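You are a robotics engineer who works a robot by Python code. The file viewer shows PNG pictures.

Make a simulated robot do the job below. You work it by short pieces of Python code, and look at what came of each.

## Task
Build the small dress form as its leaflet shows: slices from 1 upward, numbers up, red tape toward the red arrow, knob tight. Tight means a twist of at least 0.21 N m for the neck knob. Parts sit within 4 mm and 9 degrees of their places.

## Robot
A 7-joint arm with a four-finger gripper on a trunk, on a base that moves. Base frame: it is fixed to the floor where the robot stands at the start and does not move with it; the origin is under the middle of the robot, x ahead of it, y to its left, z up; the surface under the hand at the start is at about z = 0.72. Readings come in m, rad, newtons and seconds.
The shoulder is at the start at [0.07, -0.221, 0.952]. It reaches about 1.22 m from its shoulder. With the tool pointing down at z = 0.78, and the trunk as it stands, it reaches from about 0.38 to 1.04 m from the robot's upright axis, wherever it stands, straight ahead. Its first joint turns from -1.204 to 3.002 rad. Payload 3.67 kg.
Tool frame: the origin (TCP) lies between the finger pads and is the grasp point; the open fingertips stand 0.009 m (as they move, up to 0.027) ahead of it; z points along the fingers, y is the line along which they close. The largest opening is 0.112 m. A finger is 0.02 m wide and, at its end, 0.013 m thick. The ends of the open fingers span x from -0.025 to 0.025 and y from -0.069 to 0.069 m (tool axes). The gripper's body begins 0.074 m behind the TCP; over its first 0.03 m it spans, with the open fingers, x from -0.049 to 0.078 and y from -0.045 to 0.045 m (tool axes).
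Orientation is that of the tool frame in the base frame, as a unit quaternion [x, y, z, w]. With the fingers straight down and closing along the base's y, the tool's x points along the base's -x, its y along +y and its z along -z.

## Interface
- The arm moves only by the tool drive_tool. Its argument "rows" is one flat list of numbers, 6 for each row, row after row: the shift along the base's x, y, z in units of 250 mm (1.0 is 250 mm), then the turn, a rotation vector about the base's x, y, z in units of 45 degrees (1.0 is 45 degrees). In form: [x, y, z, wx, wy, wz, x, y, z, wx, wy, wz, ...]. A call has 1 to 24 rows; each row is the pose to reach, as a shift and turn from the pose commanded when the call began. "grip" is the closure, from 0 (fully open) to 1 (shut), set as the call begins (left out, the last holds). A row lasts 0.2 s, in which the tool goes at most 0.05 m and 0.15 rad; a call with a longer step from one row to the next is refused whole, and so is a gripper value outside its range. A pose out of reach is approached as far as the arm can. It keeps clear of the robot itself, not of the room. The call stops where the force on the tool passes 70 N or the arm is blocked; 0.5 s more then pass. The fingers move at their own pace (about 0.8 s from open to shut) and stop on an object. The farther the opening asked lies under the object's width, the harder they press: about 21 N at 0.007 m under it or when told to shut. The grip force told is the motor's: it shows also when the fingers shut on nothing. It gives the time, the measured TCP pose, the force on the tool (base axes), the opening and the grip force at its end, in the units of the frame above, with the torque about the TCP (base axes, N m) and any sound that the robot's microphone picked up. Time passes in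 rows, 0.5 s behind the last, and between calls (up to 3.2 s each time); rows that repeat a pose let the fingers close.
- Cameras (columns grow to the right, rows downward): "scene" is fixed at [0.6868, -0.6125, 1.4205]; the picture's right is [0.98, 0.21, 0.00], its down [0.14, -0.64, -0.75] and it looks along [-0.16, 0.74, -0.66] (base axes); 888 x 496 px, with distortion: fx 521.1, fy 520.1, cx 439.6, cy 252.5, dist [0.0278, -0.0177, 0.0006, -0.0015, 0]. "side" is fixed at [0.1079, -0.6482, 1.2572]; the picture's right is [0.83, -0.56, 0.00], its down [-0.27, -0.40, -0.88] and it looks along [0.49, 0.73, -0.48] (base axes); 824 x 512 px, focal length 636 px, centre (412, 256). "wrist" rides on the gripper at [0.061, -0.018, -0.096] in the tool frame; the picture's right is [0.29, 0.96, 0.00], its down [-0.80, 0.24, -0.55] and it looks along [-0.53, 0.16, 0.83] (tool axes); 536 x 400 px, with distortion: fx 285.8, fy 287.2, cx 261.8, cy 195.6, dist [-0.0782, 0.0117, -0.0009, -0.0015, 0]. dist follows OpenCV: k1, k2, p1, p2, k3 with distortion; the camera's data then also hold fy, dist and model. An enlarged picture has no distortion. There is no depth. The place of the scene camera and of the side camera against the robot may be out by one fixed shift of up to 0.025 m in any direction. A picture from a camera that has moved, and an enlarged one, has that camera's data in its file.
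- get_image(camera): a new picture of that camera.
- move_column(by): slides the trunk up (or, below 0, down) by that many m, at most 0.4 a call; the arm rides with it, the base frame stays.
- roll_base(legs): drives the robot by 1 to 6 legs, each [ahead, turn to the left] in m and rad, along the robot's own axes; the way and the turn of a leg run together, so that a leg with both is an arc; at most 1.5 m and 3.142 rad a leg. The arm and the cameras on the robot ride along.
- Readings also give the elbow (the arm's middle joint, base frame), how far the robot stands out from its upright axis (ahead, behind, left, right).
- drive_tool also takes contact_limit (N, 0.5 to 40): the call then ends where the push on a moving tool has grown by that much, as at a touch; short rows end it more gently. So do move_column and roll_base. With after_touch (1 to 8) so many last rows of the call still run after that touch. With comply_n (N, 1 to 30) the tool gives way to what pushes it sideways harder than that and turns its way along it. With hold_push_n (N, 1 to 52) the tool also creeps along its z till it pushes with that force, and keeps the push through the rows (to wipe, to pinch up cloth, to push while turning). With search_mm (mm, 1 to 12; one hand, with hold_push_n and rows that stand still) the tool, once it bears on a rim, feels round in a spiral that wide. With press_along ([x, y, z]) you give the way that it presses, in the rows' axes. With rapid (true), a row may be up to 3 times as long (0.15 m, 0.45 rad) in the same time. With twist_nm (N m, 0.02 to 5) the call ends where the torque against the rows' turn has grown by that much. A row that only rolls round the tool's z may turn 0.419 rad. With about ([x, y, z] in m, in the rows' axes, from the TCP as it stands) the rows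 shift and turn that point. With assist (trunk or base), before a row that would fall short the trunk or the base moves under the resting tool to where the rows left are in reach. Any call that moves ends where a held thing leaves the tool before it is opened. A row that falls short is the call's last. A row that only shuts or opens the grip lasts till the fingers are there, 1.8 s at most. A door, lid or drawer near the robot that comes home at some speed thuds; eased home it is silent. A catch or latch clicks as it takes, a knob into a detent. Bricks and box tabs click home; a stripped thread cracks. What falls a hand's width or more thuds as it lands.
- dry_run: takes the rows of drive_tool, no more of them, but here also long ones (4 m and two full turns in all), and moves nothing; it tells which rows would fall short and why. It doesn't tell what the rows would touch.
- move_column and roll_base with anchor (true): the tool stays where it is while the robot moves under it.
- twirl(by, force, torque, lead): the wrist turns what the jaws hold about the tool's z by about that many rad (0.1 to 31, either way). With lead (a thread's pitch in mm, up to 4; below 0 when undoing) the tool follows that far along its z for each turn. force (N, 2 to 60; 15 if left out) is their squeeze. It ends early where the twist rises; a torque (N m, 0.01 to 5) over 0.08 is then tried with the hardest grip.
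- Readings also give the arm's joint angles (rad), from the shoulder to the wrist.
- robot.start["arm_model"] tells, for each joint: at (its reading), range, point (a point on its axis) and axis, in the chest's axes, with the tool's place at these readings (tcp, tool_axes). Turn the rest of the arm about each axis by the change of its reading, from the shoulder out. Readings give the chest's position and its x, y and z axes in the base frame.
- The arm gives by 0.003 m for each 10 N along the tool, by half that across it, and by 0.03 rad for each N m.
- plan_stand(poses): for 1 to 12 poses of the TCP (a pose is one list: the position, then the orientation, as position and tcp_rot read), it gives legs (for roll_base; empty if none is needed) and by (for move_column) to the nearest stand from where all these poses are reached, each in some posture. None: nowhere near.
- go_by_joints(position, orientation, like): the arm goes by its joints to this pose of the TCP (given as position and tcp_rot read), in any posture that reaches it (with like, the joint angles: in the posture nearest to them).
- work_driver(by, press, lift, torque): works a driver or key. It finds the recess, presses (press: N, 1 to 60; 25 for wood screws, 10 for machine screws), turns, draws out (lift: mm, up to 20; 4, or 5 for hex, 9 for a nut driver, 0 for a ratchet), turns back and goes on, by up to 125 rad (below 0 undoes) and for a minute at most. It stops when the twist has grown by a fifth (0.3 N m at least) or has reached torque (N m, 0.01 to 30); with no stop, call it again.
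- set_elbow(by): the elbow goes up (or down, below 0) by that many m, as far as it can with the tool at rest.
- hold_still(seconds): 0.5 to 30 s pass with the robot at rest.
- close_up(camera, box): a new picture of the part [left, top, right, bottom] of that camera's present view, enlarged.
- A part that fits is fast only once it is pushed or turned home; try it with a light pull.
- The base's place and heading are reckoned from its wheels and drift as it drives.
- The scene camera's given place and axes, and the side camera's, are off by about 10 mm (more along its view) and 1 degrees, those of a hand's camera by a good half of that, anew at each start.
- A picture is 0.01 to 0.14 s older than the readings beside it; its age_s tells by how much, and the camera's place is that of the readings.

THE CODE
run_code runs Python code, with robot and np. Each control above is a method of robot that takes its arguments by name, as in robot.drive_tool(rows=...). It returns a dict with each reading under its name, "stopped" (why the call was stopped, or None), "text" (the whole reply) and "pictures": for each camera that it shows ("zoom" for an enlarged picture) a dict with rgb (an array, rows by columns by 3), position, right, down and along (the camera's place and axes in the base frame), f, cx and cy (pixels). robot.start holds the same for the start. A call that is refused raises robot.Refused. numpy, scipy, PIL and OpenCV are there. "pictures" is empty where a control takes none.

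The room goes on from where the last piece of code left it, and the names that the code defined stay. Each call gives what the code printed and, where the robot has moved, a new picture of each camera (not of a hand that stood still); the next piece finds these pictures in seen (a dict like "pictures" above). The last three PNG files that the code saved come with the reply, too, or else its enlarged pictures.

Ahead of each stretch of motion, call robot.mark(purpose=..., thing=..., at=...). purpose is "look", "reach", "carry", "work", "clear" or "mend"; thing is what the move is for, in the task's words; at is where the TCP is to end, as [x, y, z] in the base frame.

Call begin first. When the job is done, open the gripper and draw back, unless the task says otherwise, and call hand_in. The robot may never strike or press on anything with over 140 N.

Request:
begin()

```text
The code runs in /workdir/runs/start0.
time_s: 0.0
position: [0.6209, 0.0474, 1.0449]
tcp_rot: [0.0, 1.0, 0.0, 0.0]
force: [0.4, -0.2, -0.1]
torque: [0.0, 0.03, 0.0]
width: 0.1122
gripper_force: 0.1
joint angles: [2.876, -0.04, 0.51, 1.775, -0.105, -1.117, 0.55]
elbow: [0.2363, -0.1815, 1.4406]
trunk travel left (down, up): [-0.4, 0.44]
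robot x, y, heading: [-0.0027, -0.0005, 0.001]
stands out: [0.686, 0.28, 0.3, 0.3]
chest position: [0.0004, -0.0001, 0.9515]
chest axes: [[1.0, 0.0, -0.0001], [0.0, 1.0, 0.0002], [0.0001, -0.0002, 1.0]]
at 0 s; pictures: scene, wrist, side
```

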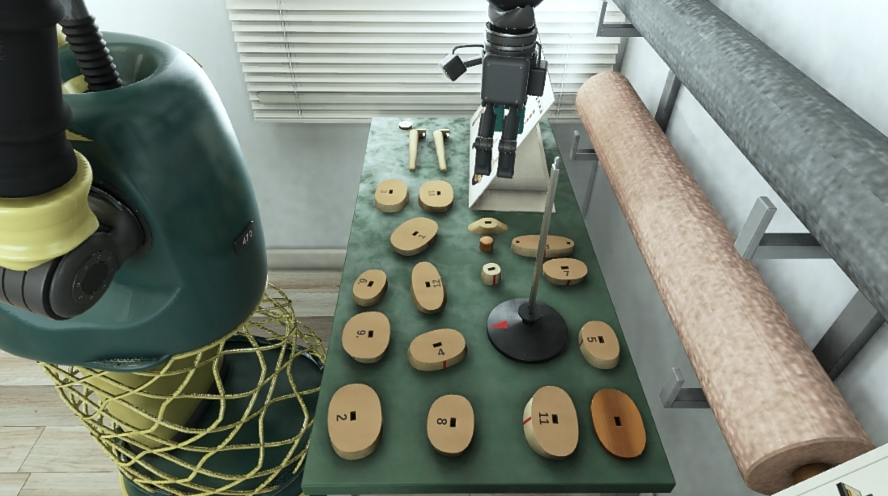

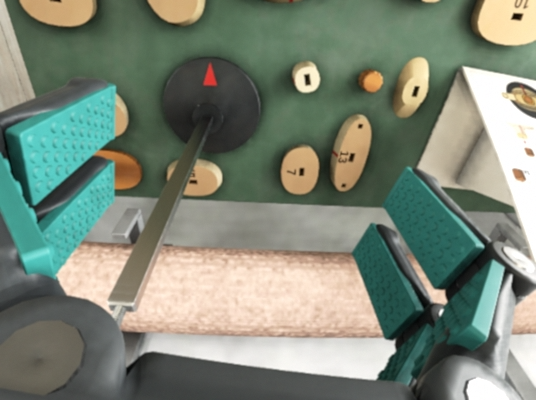

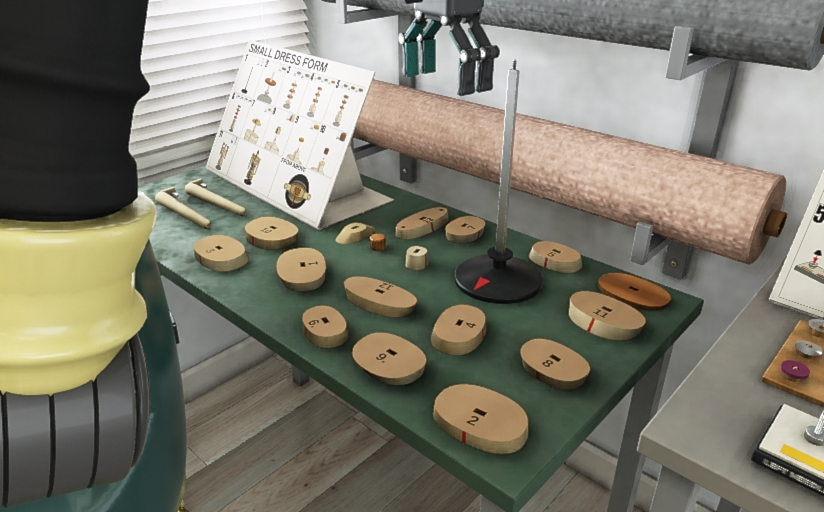

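```python
from PIL import Image
import cv2, json
print(robot.start.keys())
print(robot.start['arm_model'])
for k,p in robot.start['pictures'].items():
    print(k,{a:b for a,b in p.items() if a!='rgb'})
def save(rgb,name,s=1):
    im=Image.fromarray(rgb)
    if s!=1: im=im.resize((int(im.width*s),int(im.height*s)),Image.LANCZOS)
    im.save(name)
r=robot.close_up(camera='side',box=[200,30,385,230])
print({a:b for a,b in r['pictures']['zoom'].items() if a!='rgb'}, r['pictures']['zoom']['rgb'].shape)
r=robot.close_up(camera='side',box=[225,50,365,140])
r=robot.close_up(camera='side',box=[210,125,350,215])
```

```text
dict_keys(['stopped', 'text', 'time_s', 'position', 'tcp_rot', 'force', 'torque', 'width', 'gripper_force', 'joint angles', 'elbow', 'trunk travel left (down, up)', 'robot x, y, heading', 'stands out', 'chest position', 'chest axes', 'pictures', 'arm_model'])
{'at': [2.87578, -0.03997, 0.50981, 1.775, -0.10542, -1.11666, 0.54891], 'range': [[-1.15192, 2.96706], [-0.40143, 2.56563], [-2.56563, 2.56563], [0.03491, 2.51327], [-2.86234, 2.86234], [-2.00713, 2.00713], [-3.00197, 3.00197]], 'point': [[0.0699, -0.136, 0.0001], [0.0699, -0.2213, 0.0001], [0.1108, -0.2151, 0.1505], [0.2369, -0.1827, 0.4924], [0.3703, -0.1055, 0.4577], [0.6204, 0.0476, 0.3146], [0.6205, 0.0476, 0.2596]], 'axis': [[0.0, -1.0, 0.0002], [0.9649, 0.0, -0.2626], [0.2624, 0.04, 0.9641], [-0.48, 0.8722, 0.0944], [0.7665, 0.4693, -0.4384], [0.5222, -0.8528, 0.0002], [0.0004, 0.0, -1.0]], 'slides': [False, False, False, False, False, False, False], 'tcp': [0.6205, 0.0476, 0.0931], 'tool_axes': [[-1.0, -0.0005, -0.0004], [-0.0005, 1.0, 0.0], [0.0004, 0.0, -1.0]]}
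scene {'position': array([ 0.6868, -0.6125,  1.4205]), 'right': array([0.9772, 0.2123, 0.    ]), 'down': array([ 0.1395, -0.6421, -0.7538]), 'along': array([-0.16  ,  0.7366, -0.6571]), 'f': 521.1, 'cx': 439.6, 'cy': 252.5, 'fy': 520.1, 'dist': array([ 0.0278, -0.0177,  0.0006, -0.0015,  0.    ]), 'model': 'radial', 'age_s': 0.107}
wrist {'position': array([0.5603, 0.0283, 1.1416]), 'right': array([-2.894e-01,  9.573e-01,  7.000e-04]), 'down': array([0.7963, 0.2403, 0.5552]), 'along': array([ 0.5312,  0.1613, -0.8317]), 'f': 285.8, 'cx': 261.8, 'cy': 195.6, 'fy': 287.2, 'dist': array([-0.0782,  0.0117, -0.0009, -0.0015,  0.    ]), 'model': 'radial', 'age_s': 0.02}
side {'position': array([ 0.1079, -0.6482,  1.2572]), 'right': array([ 0.8315, -0.5555,  0.    ]), 'down': array([-0.2688, -0.4024, -0.8751]), 'along': array([ 0.4861,  0.7277, -0.484 ]), 'f': 635.7, 'cx': 412.0, 'cy': 256.0, 'age_s': 0.105}
{'position': array([ 0.1079, -0.6482,  1.2572]), 'right': array([ 0.8315, -0.5555,  0.    ]), 'down': array([-0.2688, -0.4024, -0.8751]), 'along': array([ 0.4861,  0.7277, -0.484 ]), 'f': 1627.4, 'cx': 717.9, 'cy': 578.6, 'age_s': 0.105} (512, 824, 3)
at 0 s; pictures: 002_zoom.png, 003_zoom.png, 004_zoom.png
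```

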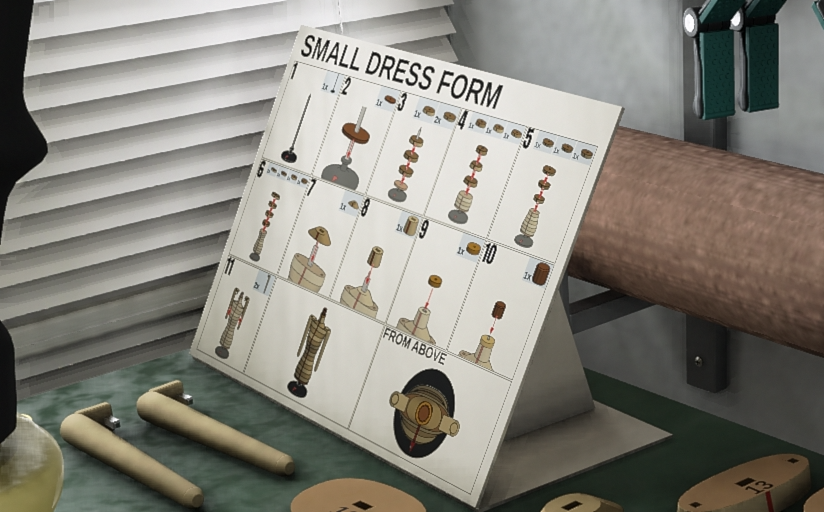

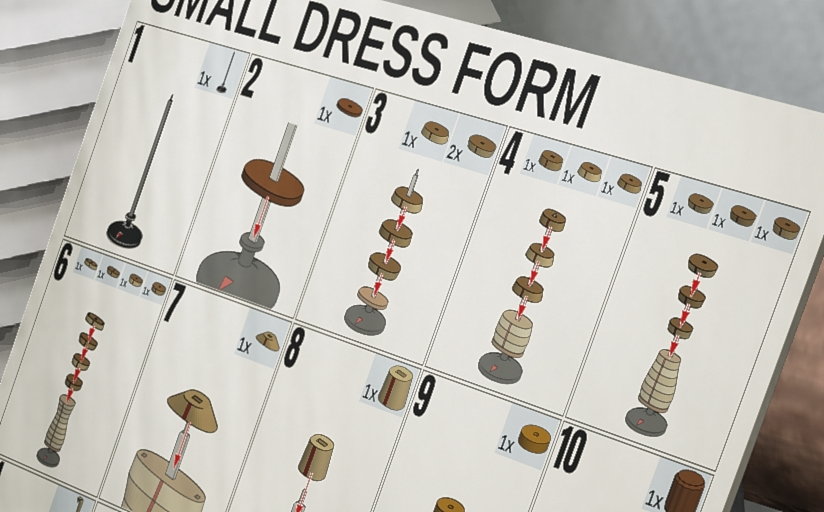

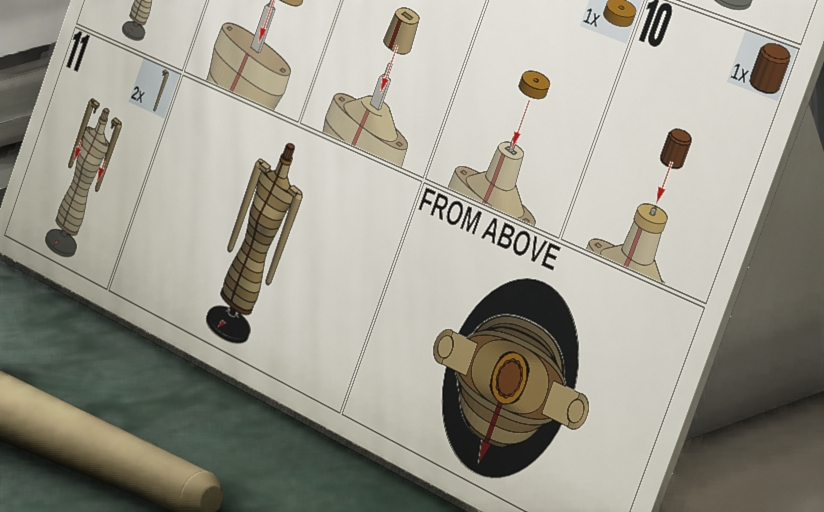

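```python
r=robot.close_up(camera='side',box=[205,95,305,165])
r=robot.close_up(camera='side',box=[205,130,305,200])
r=robot.close_up(camera='side',box=[260,130,360,220])
```

```text
at 0 s; pictures: 005_zoom.png, 006_zoom.png, 007_zoom.png
```

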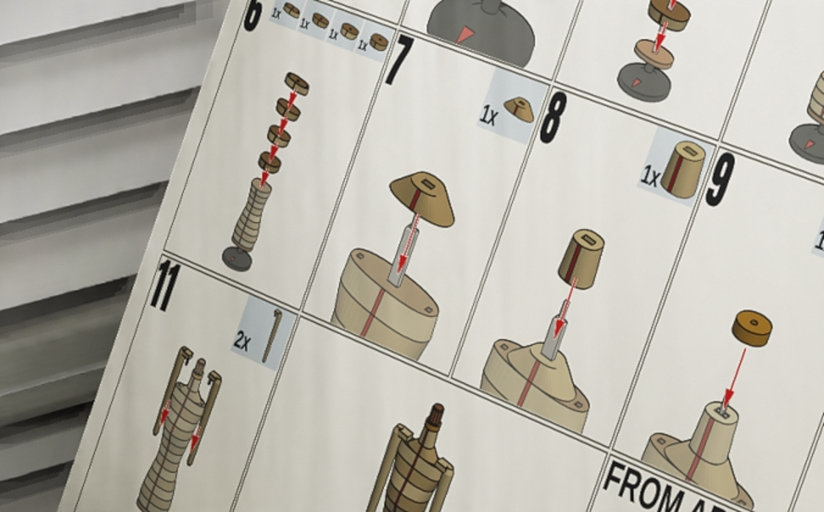

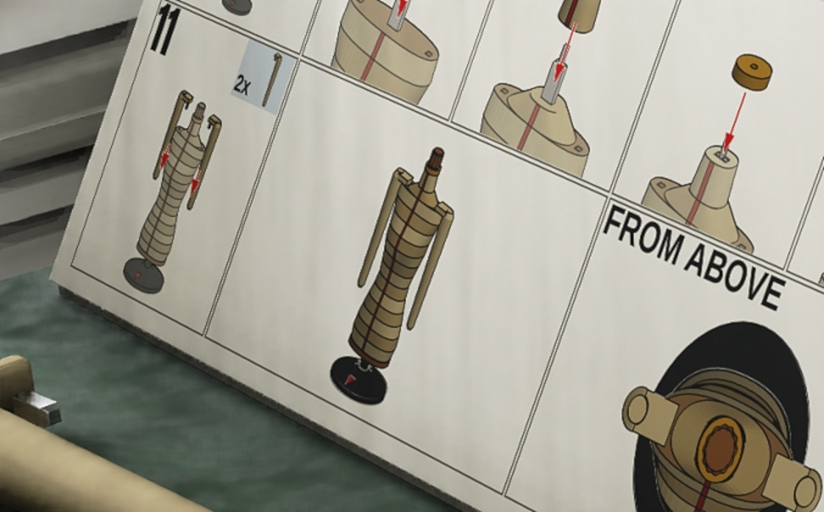

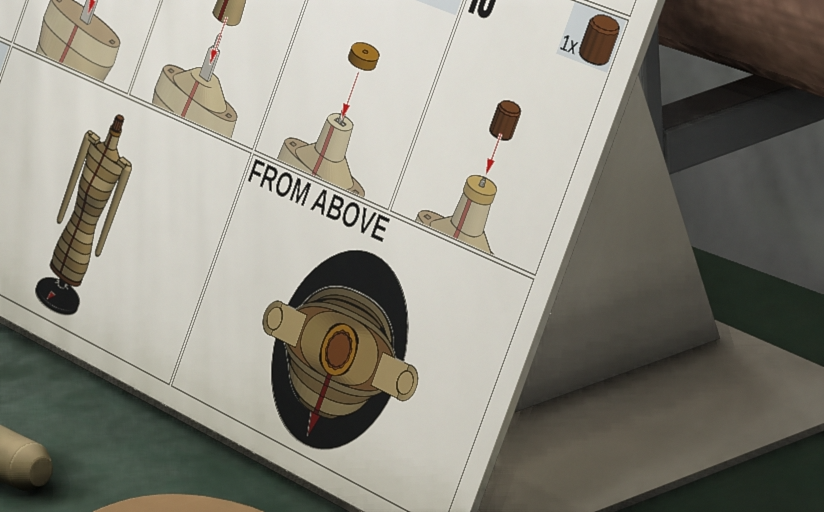

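```python
r=robot.close_up(camera='scene',box=[360,105,510,215])
r=robot.close_up(camera='scene',box=[450,200,610,300])
r=robot.close_up(camera='scene',box=[330,205,480,320])
```

```text
at 0 s; pictures: 008_zoom.png, 009_zoom.png, 010_zoom.png
```

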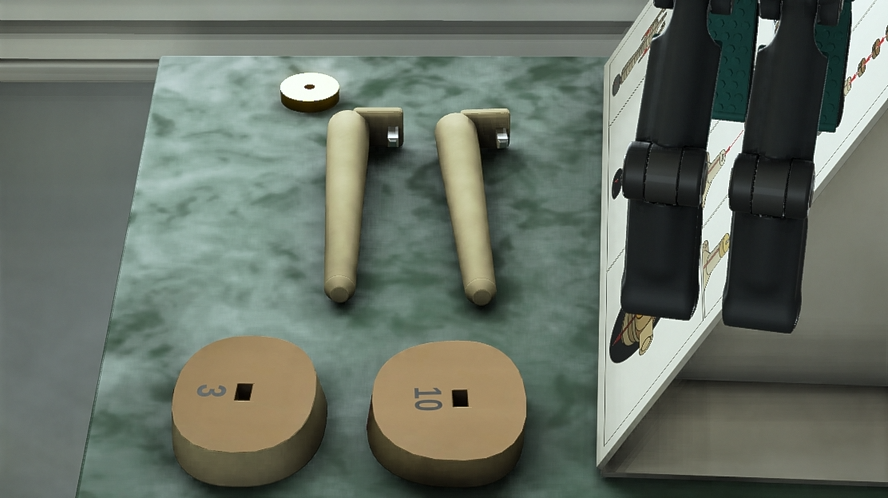

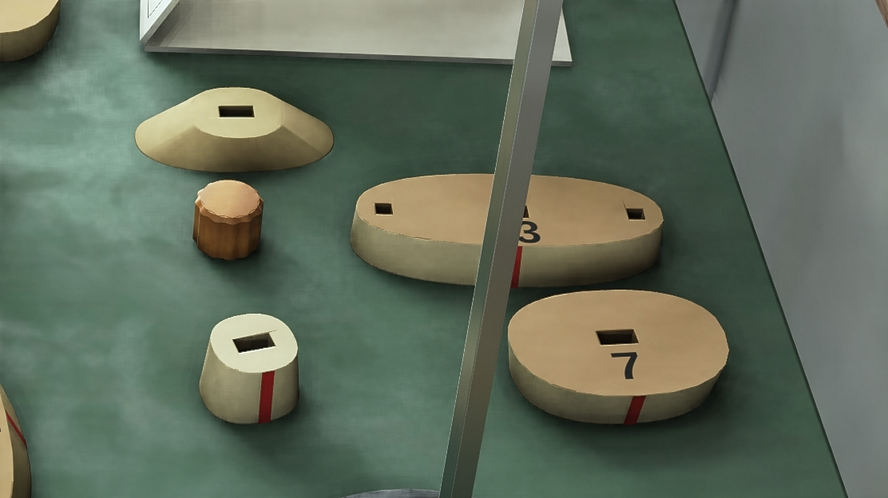

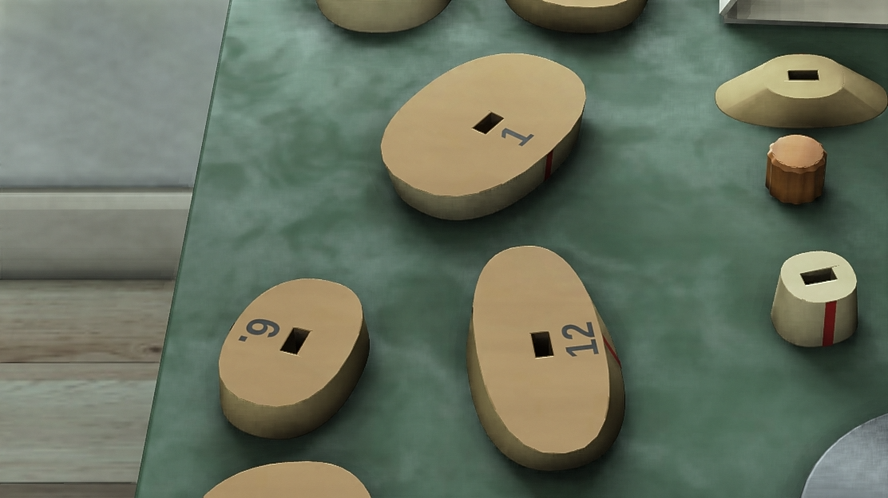

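```python
r=robot.close_up(camera='scene',box=[320,300,490,470])
r=robot.close_up(camera='scene',box=[480,290,660,470])
r=robot.close_up(camera='scene',box=[520,145,600,205])
```

```text
at 0 s; pictures: 011_zoom.png, 012_zoom.png, 013_zoom.png
```

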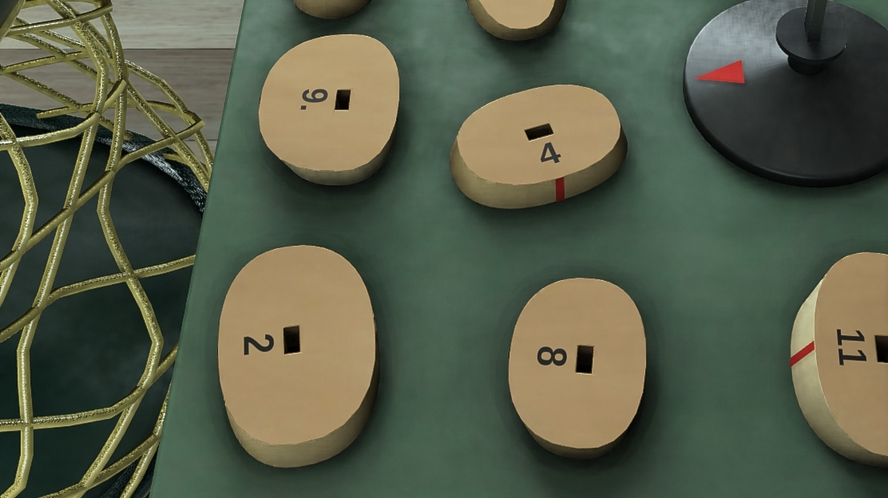

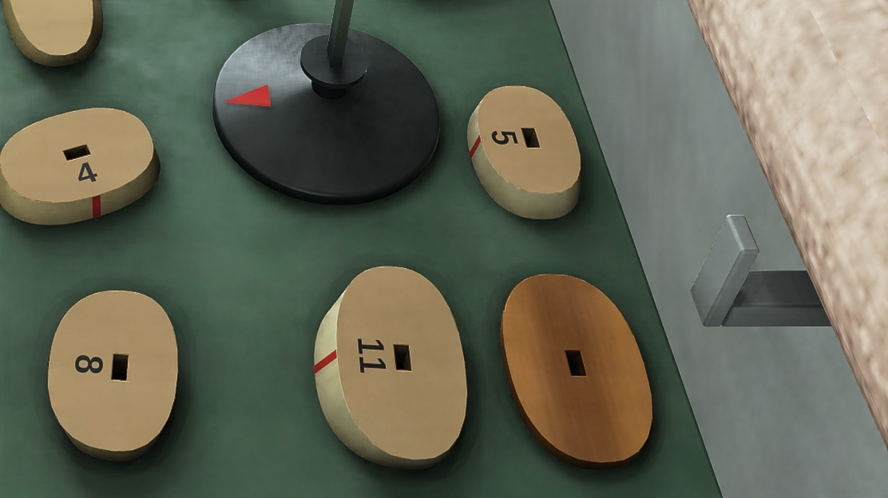

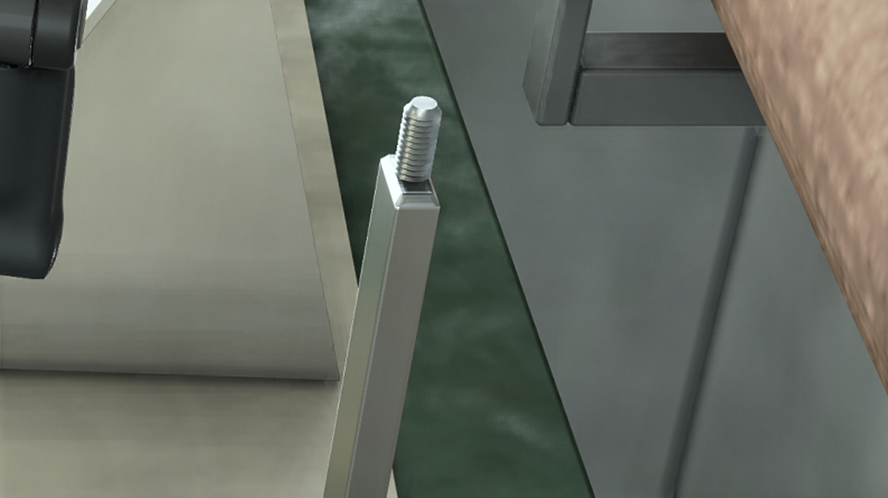

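```python
r=robot.close_up(camera='side',box=[470,50,560,110])
r=robot.close_up(camera='side',box=[440,225,580,310])
r=robot.close_up(camera='side',box=[135,165,275,250])
```

```text
at 0 s; pictures: 014_zoom.png, 015_zoom.png, 016_zoom.png
```

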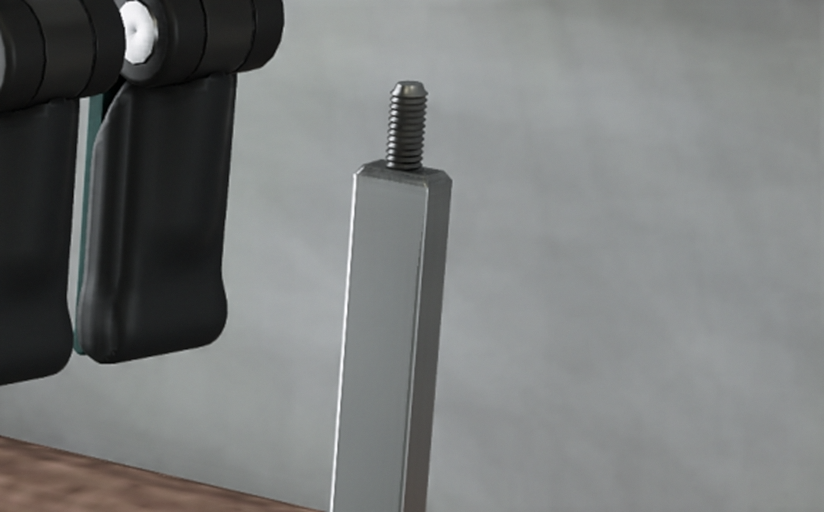

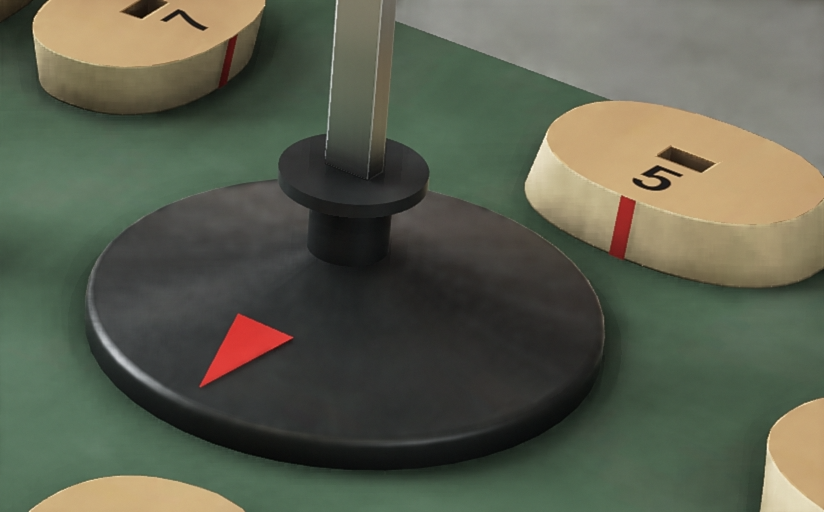

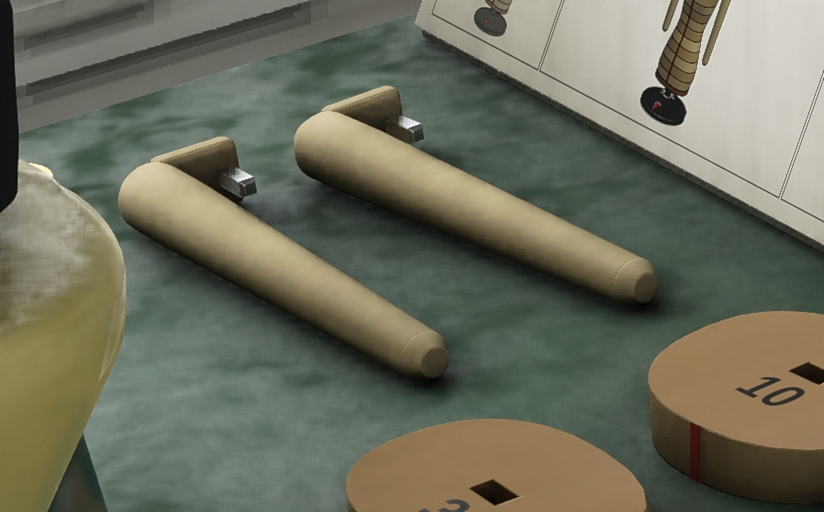

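```python
from scipy.spatial.transform import Rotation as Rot
from scipy.optimize import least_squares
np.set_printoptions(precision=4,suppress=True,linewidth=160)
SIZE={'scene':(888,496),'side':(824,512),'wrist':(536,400)}
BASE={k:{a:b for a,b in p.items() if a!='rgb'} for k,p in robot.start['pictures'].items()}
def mosaic(cam,box,mag=6):
    W,H=SIZE[cam]; b=BASE[cam]
    F=b['f']*mag
    l,t,r_,bo=box
    w=int((r_-l)*mag); h=int((bo-t)*mag)
    cx=(b['cx']-l)*mag; cy=(b['cy']-t)*mag
    acc=np.zeros((h,w,3),np.float32); wt=np.zeros((h,w),np.float32)
    tw,th=W/mag,H/mag
    nx=max(1,int(np.ceil((r_-l-tw*0.1)/(tw*0.85)))); ny=max(1,int(np.ceil((bo-t-th*0.1)/(th*0.85))))
    xs=np.linspace(l,r_-tw,nx) if nx>1 else [(l+r_-tw)/2]
    ys=np.linspace(t,bo-th,ny) if ny>1 else [(t+bo-th)/2]
    for y in ys:
        for x in xs:
            x=float(np.clip(x,0,W-tw)); y=float(np.clip(y,0,H-th))
            rr=robot.close_up(camera=cam,box=[x,y,x+tw,y+th]); z=rr['pictures']['zoom']
            s=F/z['f']
            M=np.array([[s,0,cx-s*z['cx']],[0,s,cy-s*z['cy']]])
            wx=np.minimum(np.arange(W)+1,W-np.arange(W)); wy=np.minimum(np.arange(H)+1,H-np.arange(H))
            ww=np.minimum(np.outer(wy,wx)/400.,10).astype(np.float32)
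            im=cv2.warpAffine(z['rgb'].astype(np.float32),M,(w,h),flags=cv2.INTER_LINEAR,borderMode=cv2.BORDER_REPLICATE)
            w2=cv2.warpAffine(ww,M,(w,h),flags=cv2.INTER_LINEAR)
            acc+=im*w2[...,None]; wt+=w2
    rgb=(acc/np.maximum(wt,1e-6)[...,None]).clip(0,255).astype(np.uint8)
    return dict(rgb=rgb,f=F,cx=cx,cy=cy,position=z['position'],right=z['right'],down=z['down'],along=z['along'],cam=cam,reading={k:v for k,v in rr.items() if k!='pictures'})
import time
t0=time.time()
rr=robot.close_up(camera='scene',box=[400,200,548,282.67]); print({a:b for a,b in rr['pictures']['zoom'].items() if a!='rgb'}, rr.keys(), time.time()-t0)
MS=mosaic('scene',[295,60,690,496]); print(time.time()-t0)
MD=mosaic('side',[130,0,720,512]); print(time.time()-t0)
MW=mosaic('wrist',[0,0,536,400],mag=4); print(time.time()-t0)
save(MS['rgb'],'ms.png',0.4); save(MD['rgb'],'md.png',0.35); save(MW['rgb'],'mw.png',0.6)
import pickle; pickle.dump((MS,MD,MW),open('m0.pkl','wb'))
```

```text
{'position': array([ 0.6868, -0.6125,  1.4205]), 'right': array([0.9772, 0.2123, 0.    ]), 'down': array([ 0.1395, -0.6421, -0.7538]), 'along': array([-0.16  ,  0.7366, -0.6571]), 'f': 3126.7, 'cx': 237.4, 'cy': 316.0, 'age_s': 0.107} dict_keys(['stopped', 'text', '6.00 times; it has an f, cx and cy of its own', 'pictures']) 1.9435768127441406
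69.30926251411438
149.1952052116394
183.42321109771729
at 0 s; pictures: ms.png, md.png, mw.png
```

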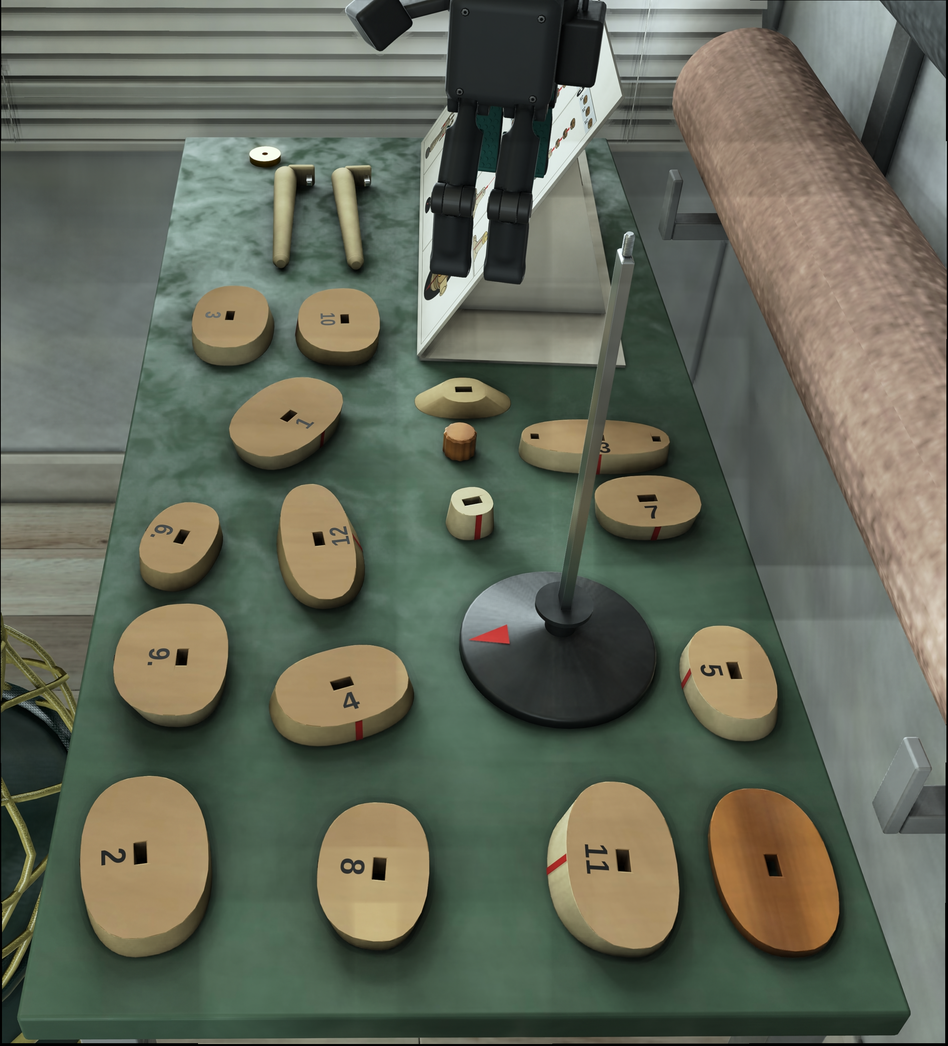

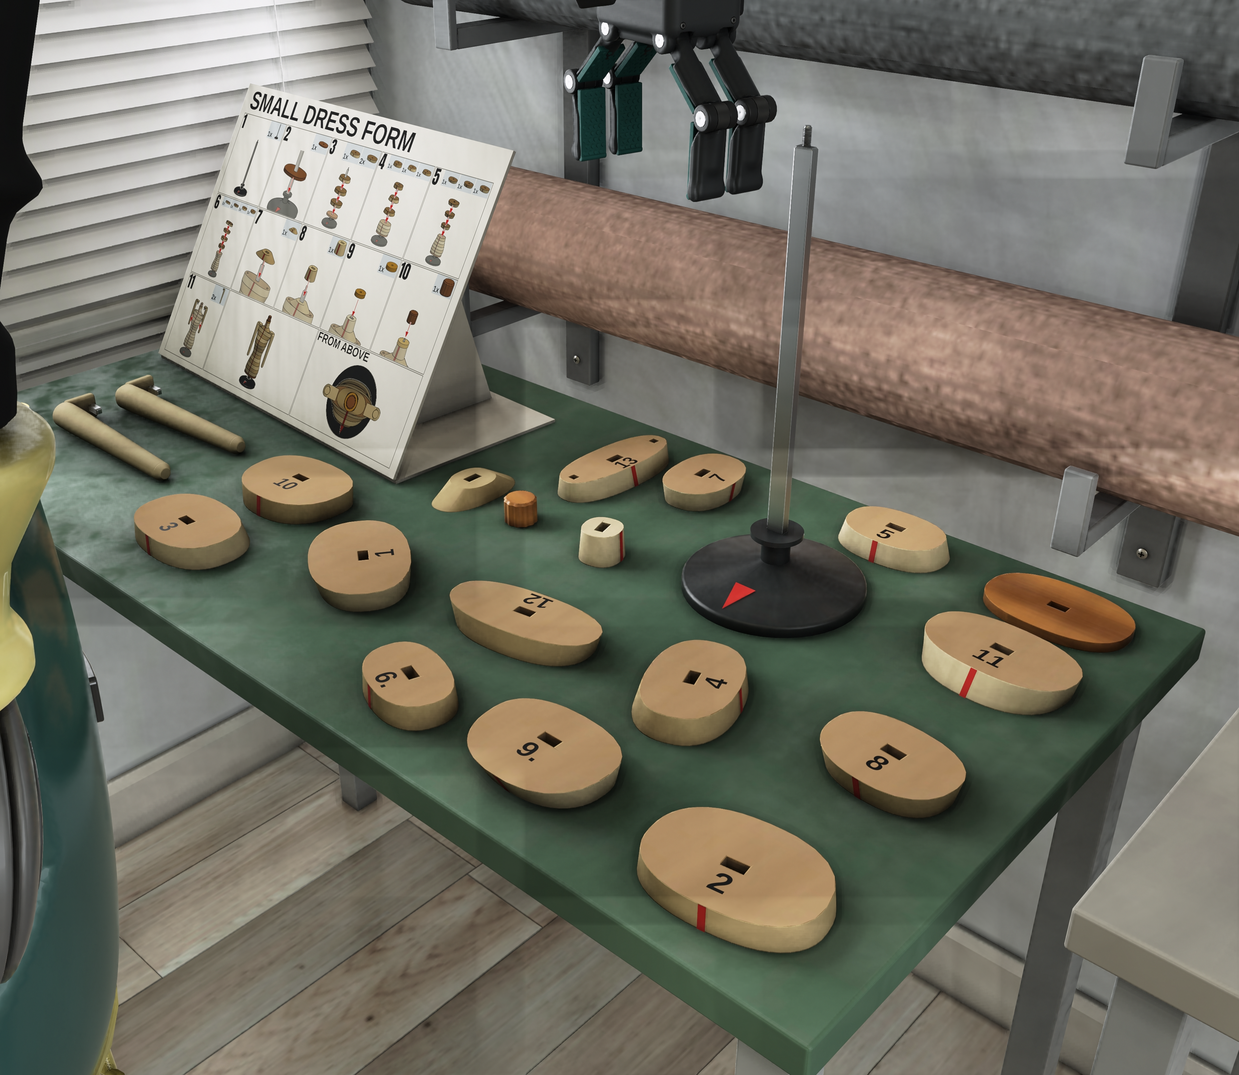

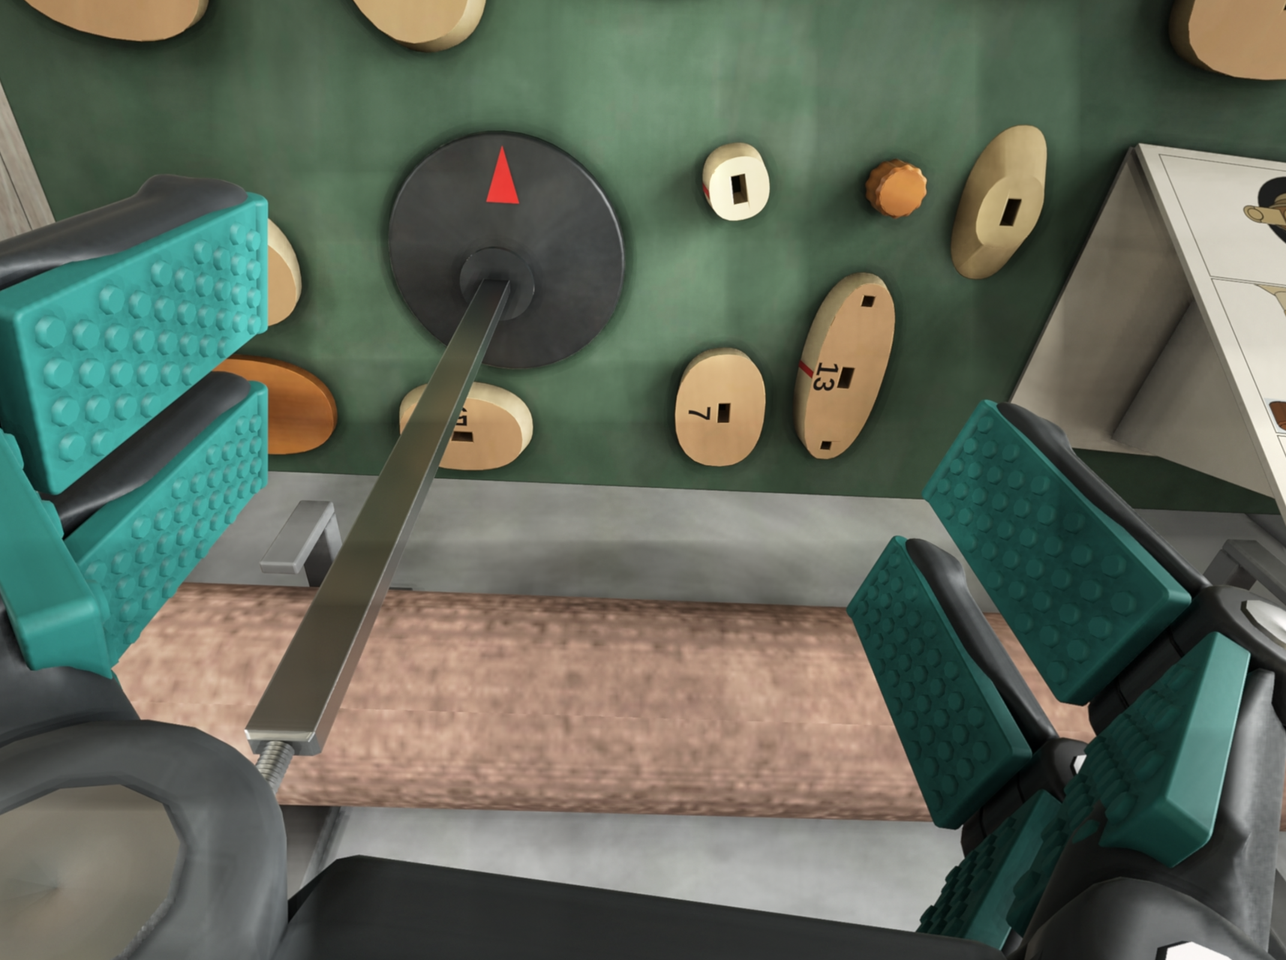

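```python
hs={'P':(773,865),'1':(288,416),'2':(140,853),'3':(230,315),'4':(342,683),'5':(734,670),'6':(181,537),'7':(647,498),'8':(379,868),'9':(182,657),'10':(344,319),'11':(623,860),'12':(319,539),'S':(463,389),'N':(472,501),'13a':(534,436),'13b':(656,439)}
hd={'P':(1058,605),'1':(363,555),'2':(735,865),'3':(187,520),'4':(692,677),'5':(896,527),'6':(408,672),'7':(704,473),'8':(894,752),'9':(549,739),'10':(302,477),'11':(1002,648),'12':(524,611),'S':(473,478),'N':(603,527),'13a':(574,477),'13b':(653,440),'13':(616,458)}
hw={'7':(724,412),'S':(1011,212),'N':(739,189),'13a':(868,301),'13b':(826,445),'13':(846,378)}
def quad_fit(rgb,c,R=40,frac=0.62):
    x0,y0=int(round(c[0]))-R,int(round(c[1]))-R
    g=rgb[y0:y0+2*R+1,x0:x0+2*R+1].astype(np.float32)
    g=g[...,0]*0.7+g[...,1]*0.3
    U=4
    G=cv2.resize(g,None,fx=U,fy=U,interpolation=cv2.INTER_CUBIC)
    ref=np.percentile(g,70)
    m=(G<ref*frac).astype(np.uint8)
    n,lab,st,cen=cv2.connectedComponentsWithStats(m)
    d=[np.hypot(*(cen[i]-R*U)) if st[i,4]>30*U*U else 1e9 for i in range(1,n)]
    i=1+int(np.argmin(d))
    cn=max(cv2.findContours((lab==i).astype(np.uint8),cv2.RETR_EXTERNAL,cv2.CHAIN_APPROX_NONE)[0],key=len)
    h=cv2.convexHull(cn)
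    for e in np.linspace(0.01,0.2,60):
        a=cv2.approxPolyDP(h,e*cv2.arcLength(h,True),True)
        if len(a)<=4: break
    a=a[:,0].astype(float); P=cn[:,0].astype(float)
    for it in range(3):
        L=[]
        for k in range(4):
            p,q=a[k],a[(k+1)%4]; dd=q-p; l=np.linalg.norm(dd); dd/=l; nn=np.array([-dd[1],dd[0]])
            s=(P-p)@dd/l; t=(P-p)@nn
            sel=P[(s>0.18)&(s<0.82)&(abs(t)<2.5*U)]
            if len(sel)<5: L.append((nn,nn@p)); continue
            mu=sel.mean(0); v=np.linalg.svd(sel-mu)[2][1]; L.append((v,v@mu))
        a=np.array([np.linalg.solve([L[k-1][0],L[k][0]],[L[k-1][1],L[k][1]]) for k in range(4)])
    return (a+0.5)/U-0.5+[x0,y0]
def sheet(items,name,R=45,s=3,cols=7):
    tiles=[]
    for lab,rgb,q in items:
        c=np.mean(q,0); x0,y0=int(c[0])-R,int(c[1])-R
        t=cv2.warpAffine(rgb,np.array([[s,0,-x0*s],[0,s,-y0*s]],float),(2*R*s,2*R*s),flags=cv2.INTER_CUBIC)
        for p in q: cv2.circle(t,tuple(np.round((p-[x0,y0])*s).astype(int)),2,(0,255,255),-1)
        cv2.putText(t,lab,(3,16),0,0.55,(255,255,255),2); tiles.append(t)
    while len(tiles)%cols: tiles.append(tiles[0]*0)
    save(np.vstack([np.hstack(tiles[i:i+cols]) for i in range(0,len(tiles),cols)]),name)
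QS={k:quad_fit(MS['rgb'],np.array(v)/0.4) for k,v in hs.items()}
QD={k:quad_fit(MD['rgb'],np.array(v)/0.35,R=50) for k,v in hd.items()}
QW={k:quad_fit(MW['rgb'],np.array(v)/0.6) for k,v in hw.items()}
sheet([(k,MS['rgb'],q) for k,q in QS.items()],'a.png',R=36,cols=6)
sheet([(k,MD['rgb'],q) for k,q in QD.items()]+[(k,MW['rgb'],q) for k,q in QW.items()],'b.png',R=50,s=2,cols=6)
```

```text
at 0 s; pictures: a.png, b.png
```

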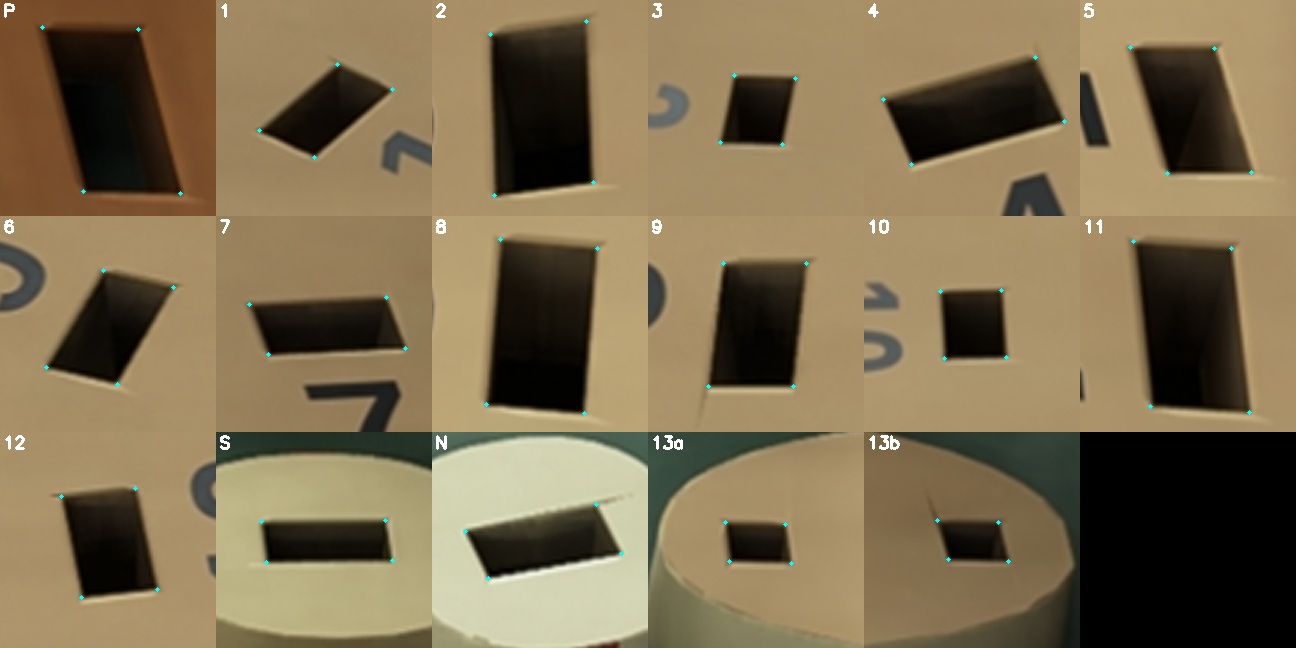

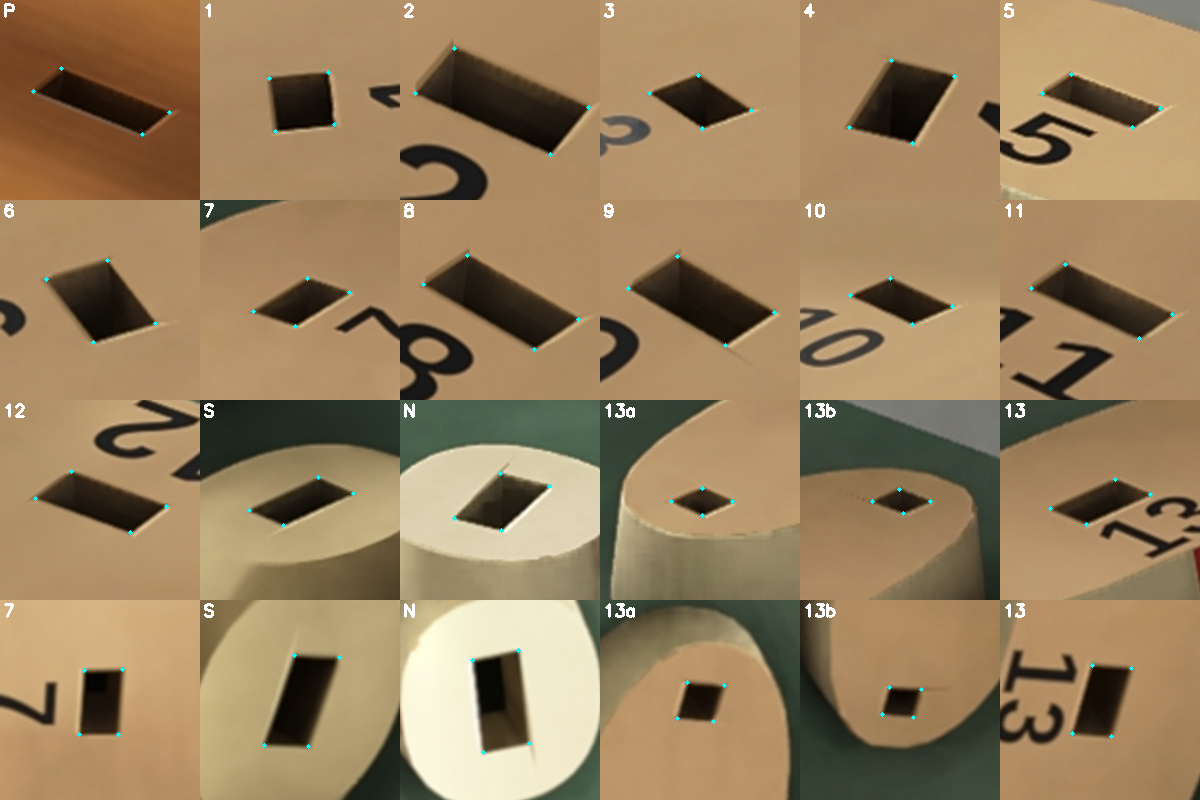

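```python
def crop(rgb,box,s=2,step=None,pts=(),gain=1.0,lines=()):
    x0,y0,x1,y1=[int(v) for v in box]
    t=cv2.warpAffine(rgb,np.array([[s,0,-x0*s],[0,s,-y0*s]],float),(int((x1-x0)*s),int((y1-y0)*s)),flags=cv2.INTER_CUBIC if s>=1 else cv2.INTER_AREA)
    if gain!=1: t=(255*(t/255.)**(1/gain)).astype(np.uint8)
    t=np.ascontiguousarray(t)
    if step is None: step=[k for k in (5,10,20,50,100,200,500) if k*s>=45][0]
    if step:
      for x in range((x0//step+1)*step,x1,step):
        X=int((x-x0)*s); cv2.line(t,(X,0),(X,7),(255,255,0),1); cv2.putText(t,str(x),(X-14,18),0,0.36,(255,255,0),1)
      for y in range((y0//step+1)*step,y1,step):
        Y=int((y-y0)*s); cv2.line(t,(0,Y),(7,Y),(255,255,0),1); cv2.putText(t,str(y),(9,Y+4),0,0.36,(255,255,0),1)
    for p in pts: cv2.circle(t,tuple(np.round((np.array(p)-[x0,y0])*s*16).astype(int)),32,(0,255,255),-1,cv2.LINE_AA,4)
    for L in lines:
        col=(255,0,255)
        if isinstance(L,tuple): L,col=L
        cv2.polylines(t,[np.round((np.array(L)-[x0,y0])*s*16).astype(np.int32)],False,col,1,cv2.LINE_AA,4)
    return t
def hcat(ts):
    H=max(t.shape[0] for t in ts)
    return np.hstack([np.pad(t,((0,H-t.shape[0]),(0,4),(0,0))) for t in ts])
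def vcat(ts):
    W=max(t.shape[1] for t in ts)
    return np.vstack([np.pad(t,((0,4),(0,W-t.shape[1]),(0,0))) for t in ts])
save(hcat([crop(MS['rgb'],[1520,565,1620,685],4),crop(MD['rgb'],[2250,340,2350,460],4),crop(MW['rgb'],[400,1190,560,1340],3,gain=1.3)]),'a.png')
save(hcat([crop(MS['rgb'],[1040,220,1420,740],1.3,gain=1.8),crop(MD['rgb'],[1590,0,2250,600],1.2,gain=1.8)]),'b.png')
def red_tri(rgb,c,R=90):
    x0,y0=int(c[0])-R,int(c[1])-R
    g=rgb[y0:y0+2*R,x0:x0+2*R].astype(np.float32); d=g[...,0]-g[...,1]
    D=cv2.resize(d,None,fx=4,fy=4,interpolation=cv2.INTER_CUBIC)
    cn=max(cv2.findContours((D>np.percentile(D,99)*0.5).astype(np.uint8),cv2.RETR_EXTERNAL,cv2.CHAIN_APPROX_NONE)[0],key=len)
    a=cv2.minEnclosingTriangle(cn.astype(np.float32))[1][:,0]
    return (a+0.5)/4-0.5+[x0,y0]
TS=red_tri(MS['rgb'],np.array([495,636])/0.4);TD=red_tri(MD['rgb'],np.array([738,594])/0.35);TW=red_tri(MW['rgb'],np.array([502,180])/0.6)
print(TS,TD,TW)
```

```text
[[1170.4951 1599.8139]
 [1273.7039 1609.6187]
 [1266.9873 1561.0521]] [[2102.0525 1662.7152]
 [2061.8403 1739.2836]
 [2159.4561 1687.7373]] [[836.5727 240.864 ]
 [809.9481 335.6847]
 [865.5263 339.1857]]
at 0 s; pictures: a.png, b.png
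```

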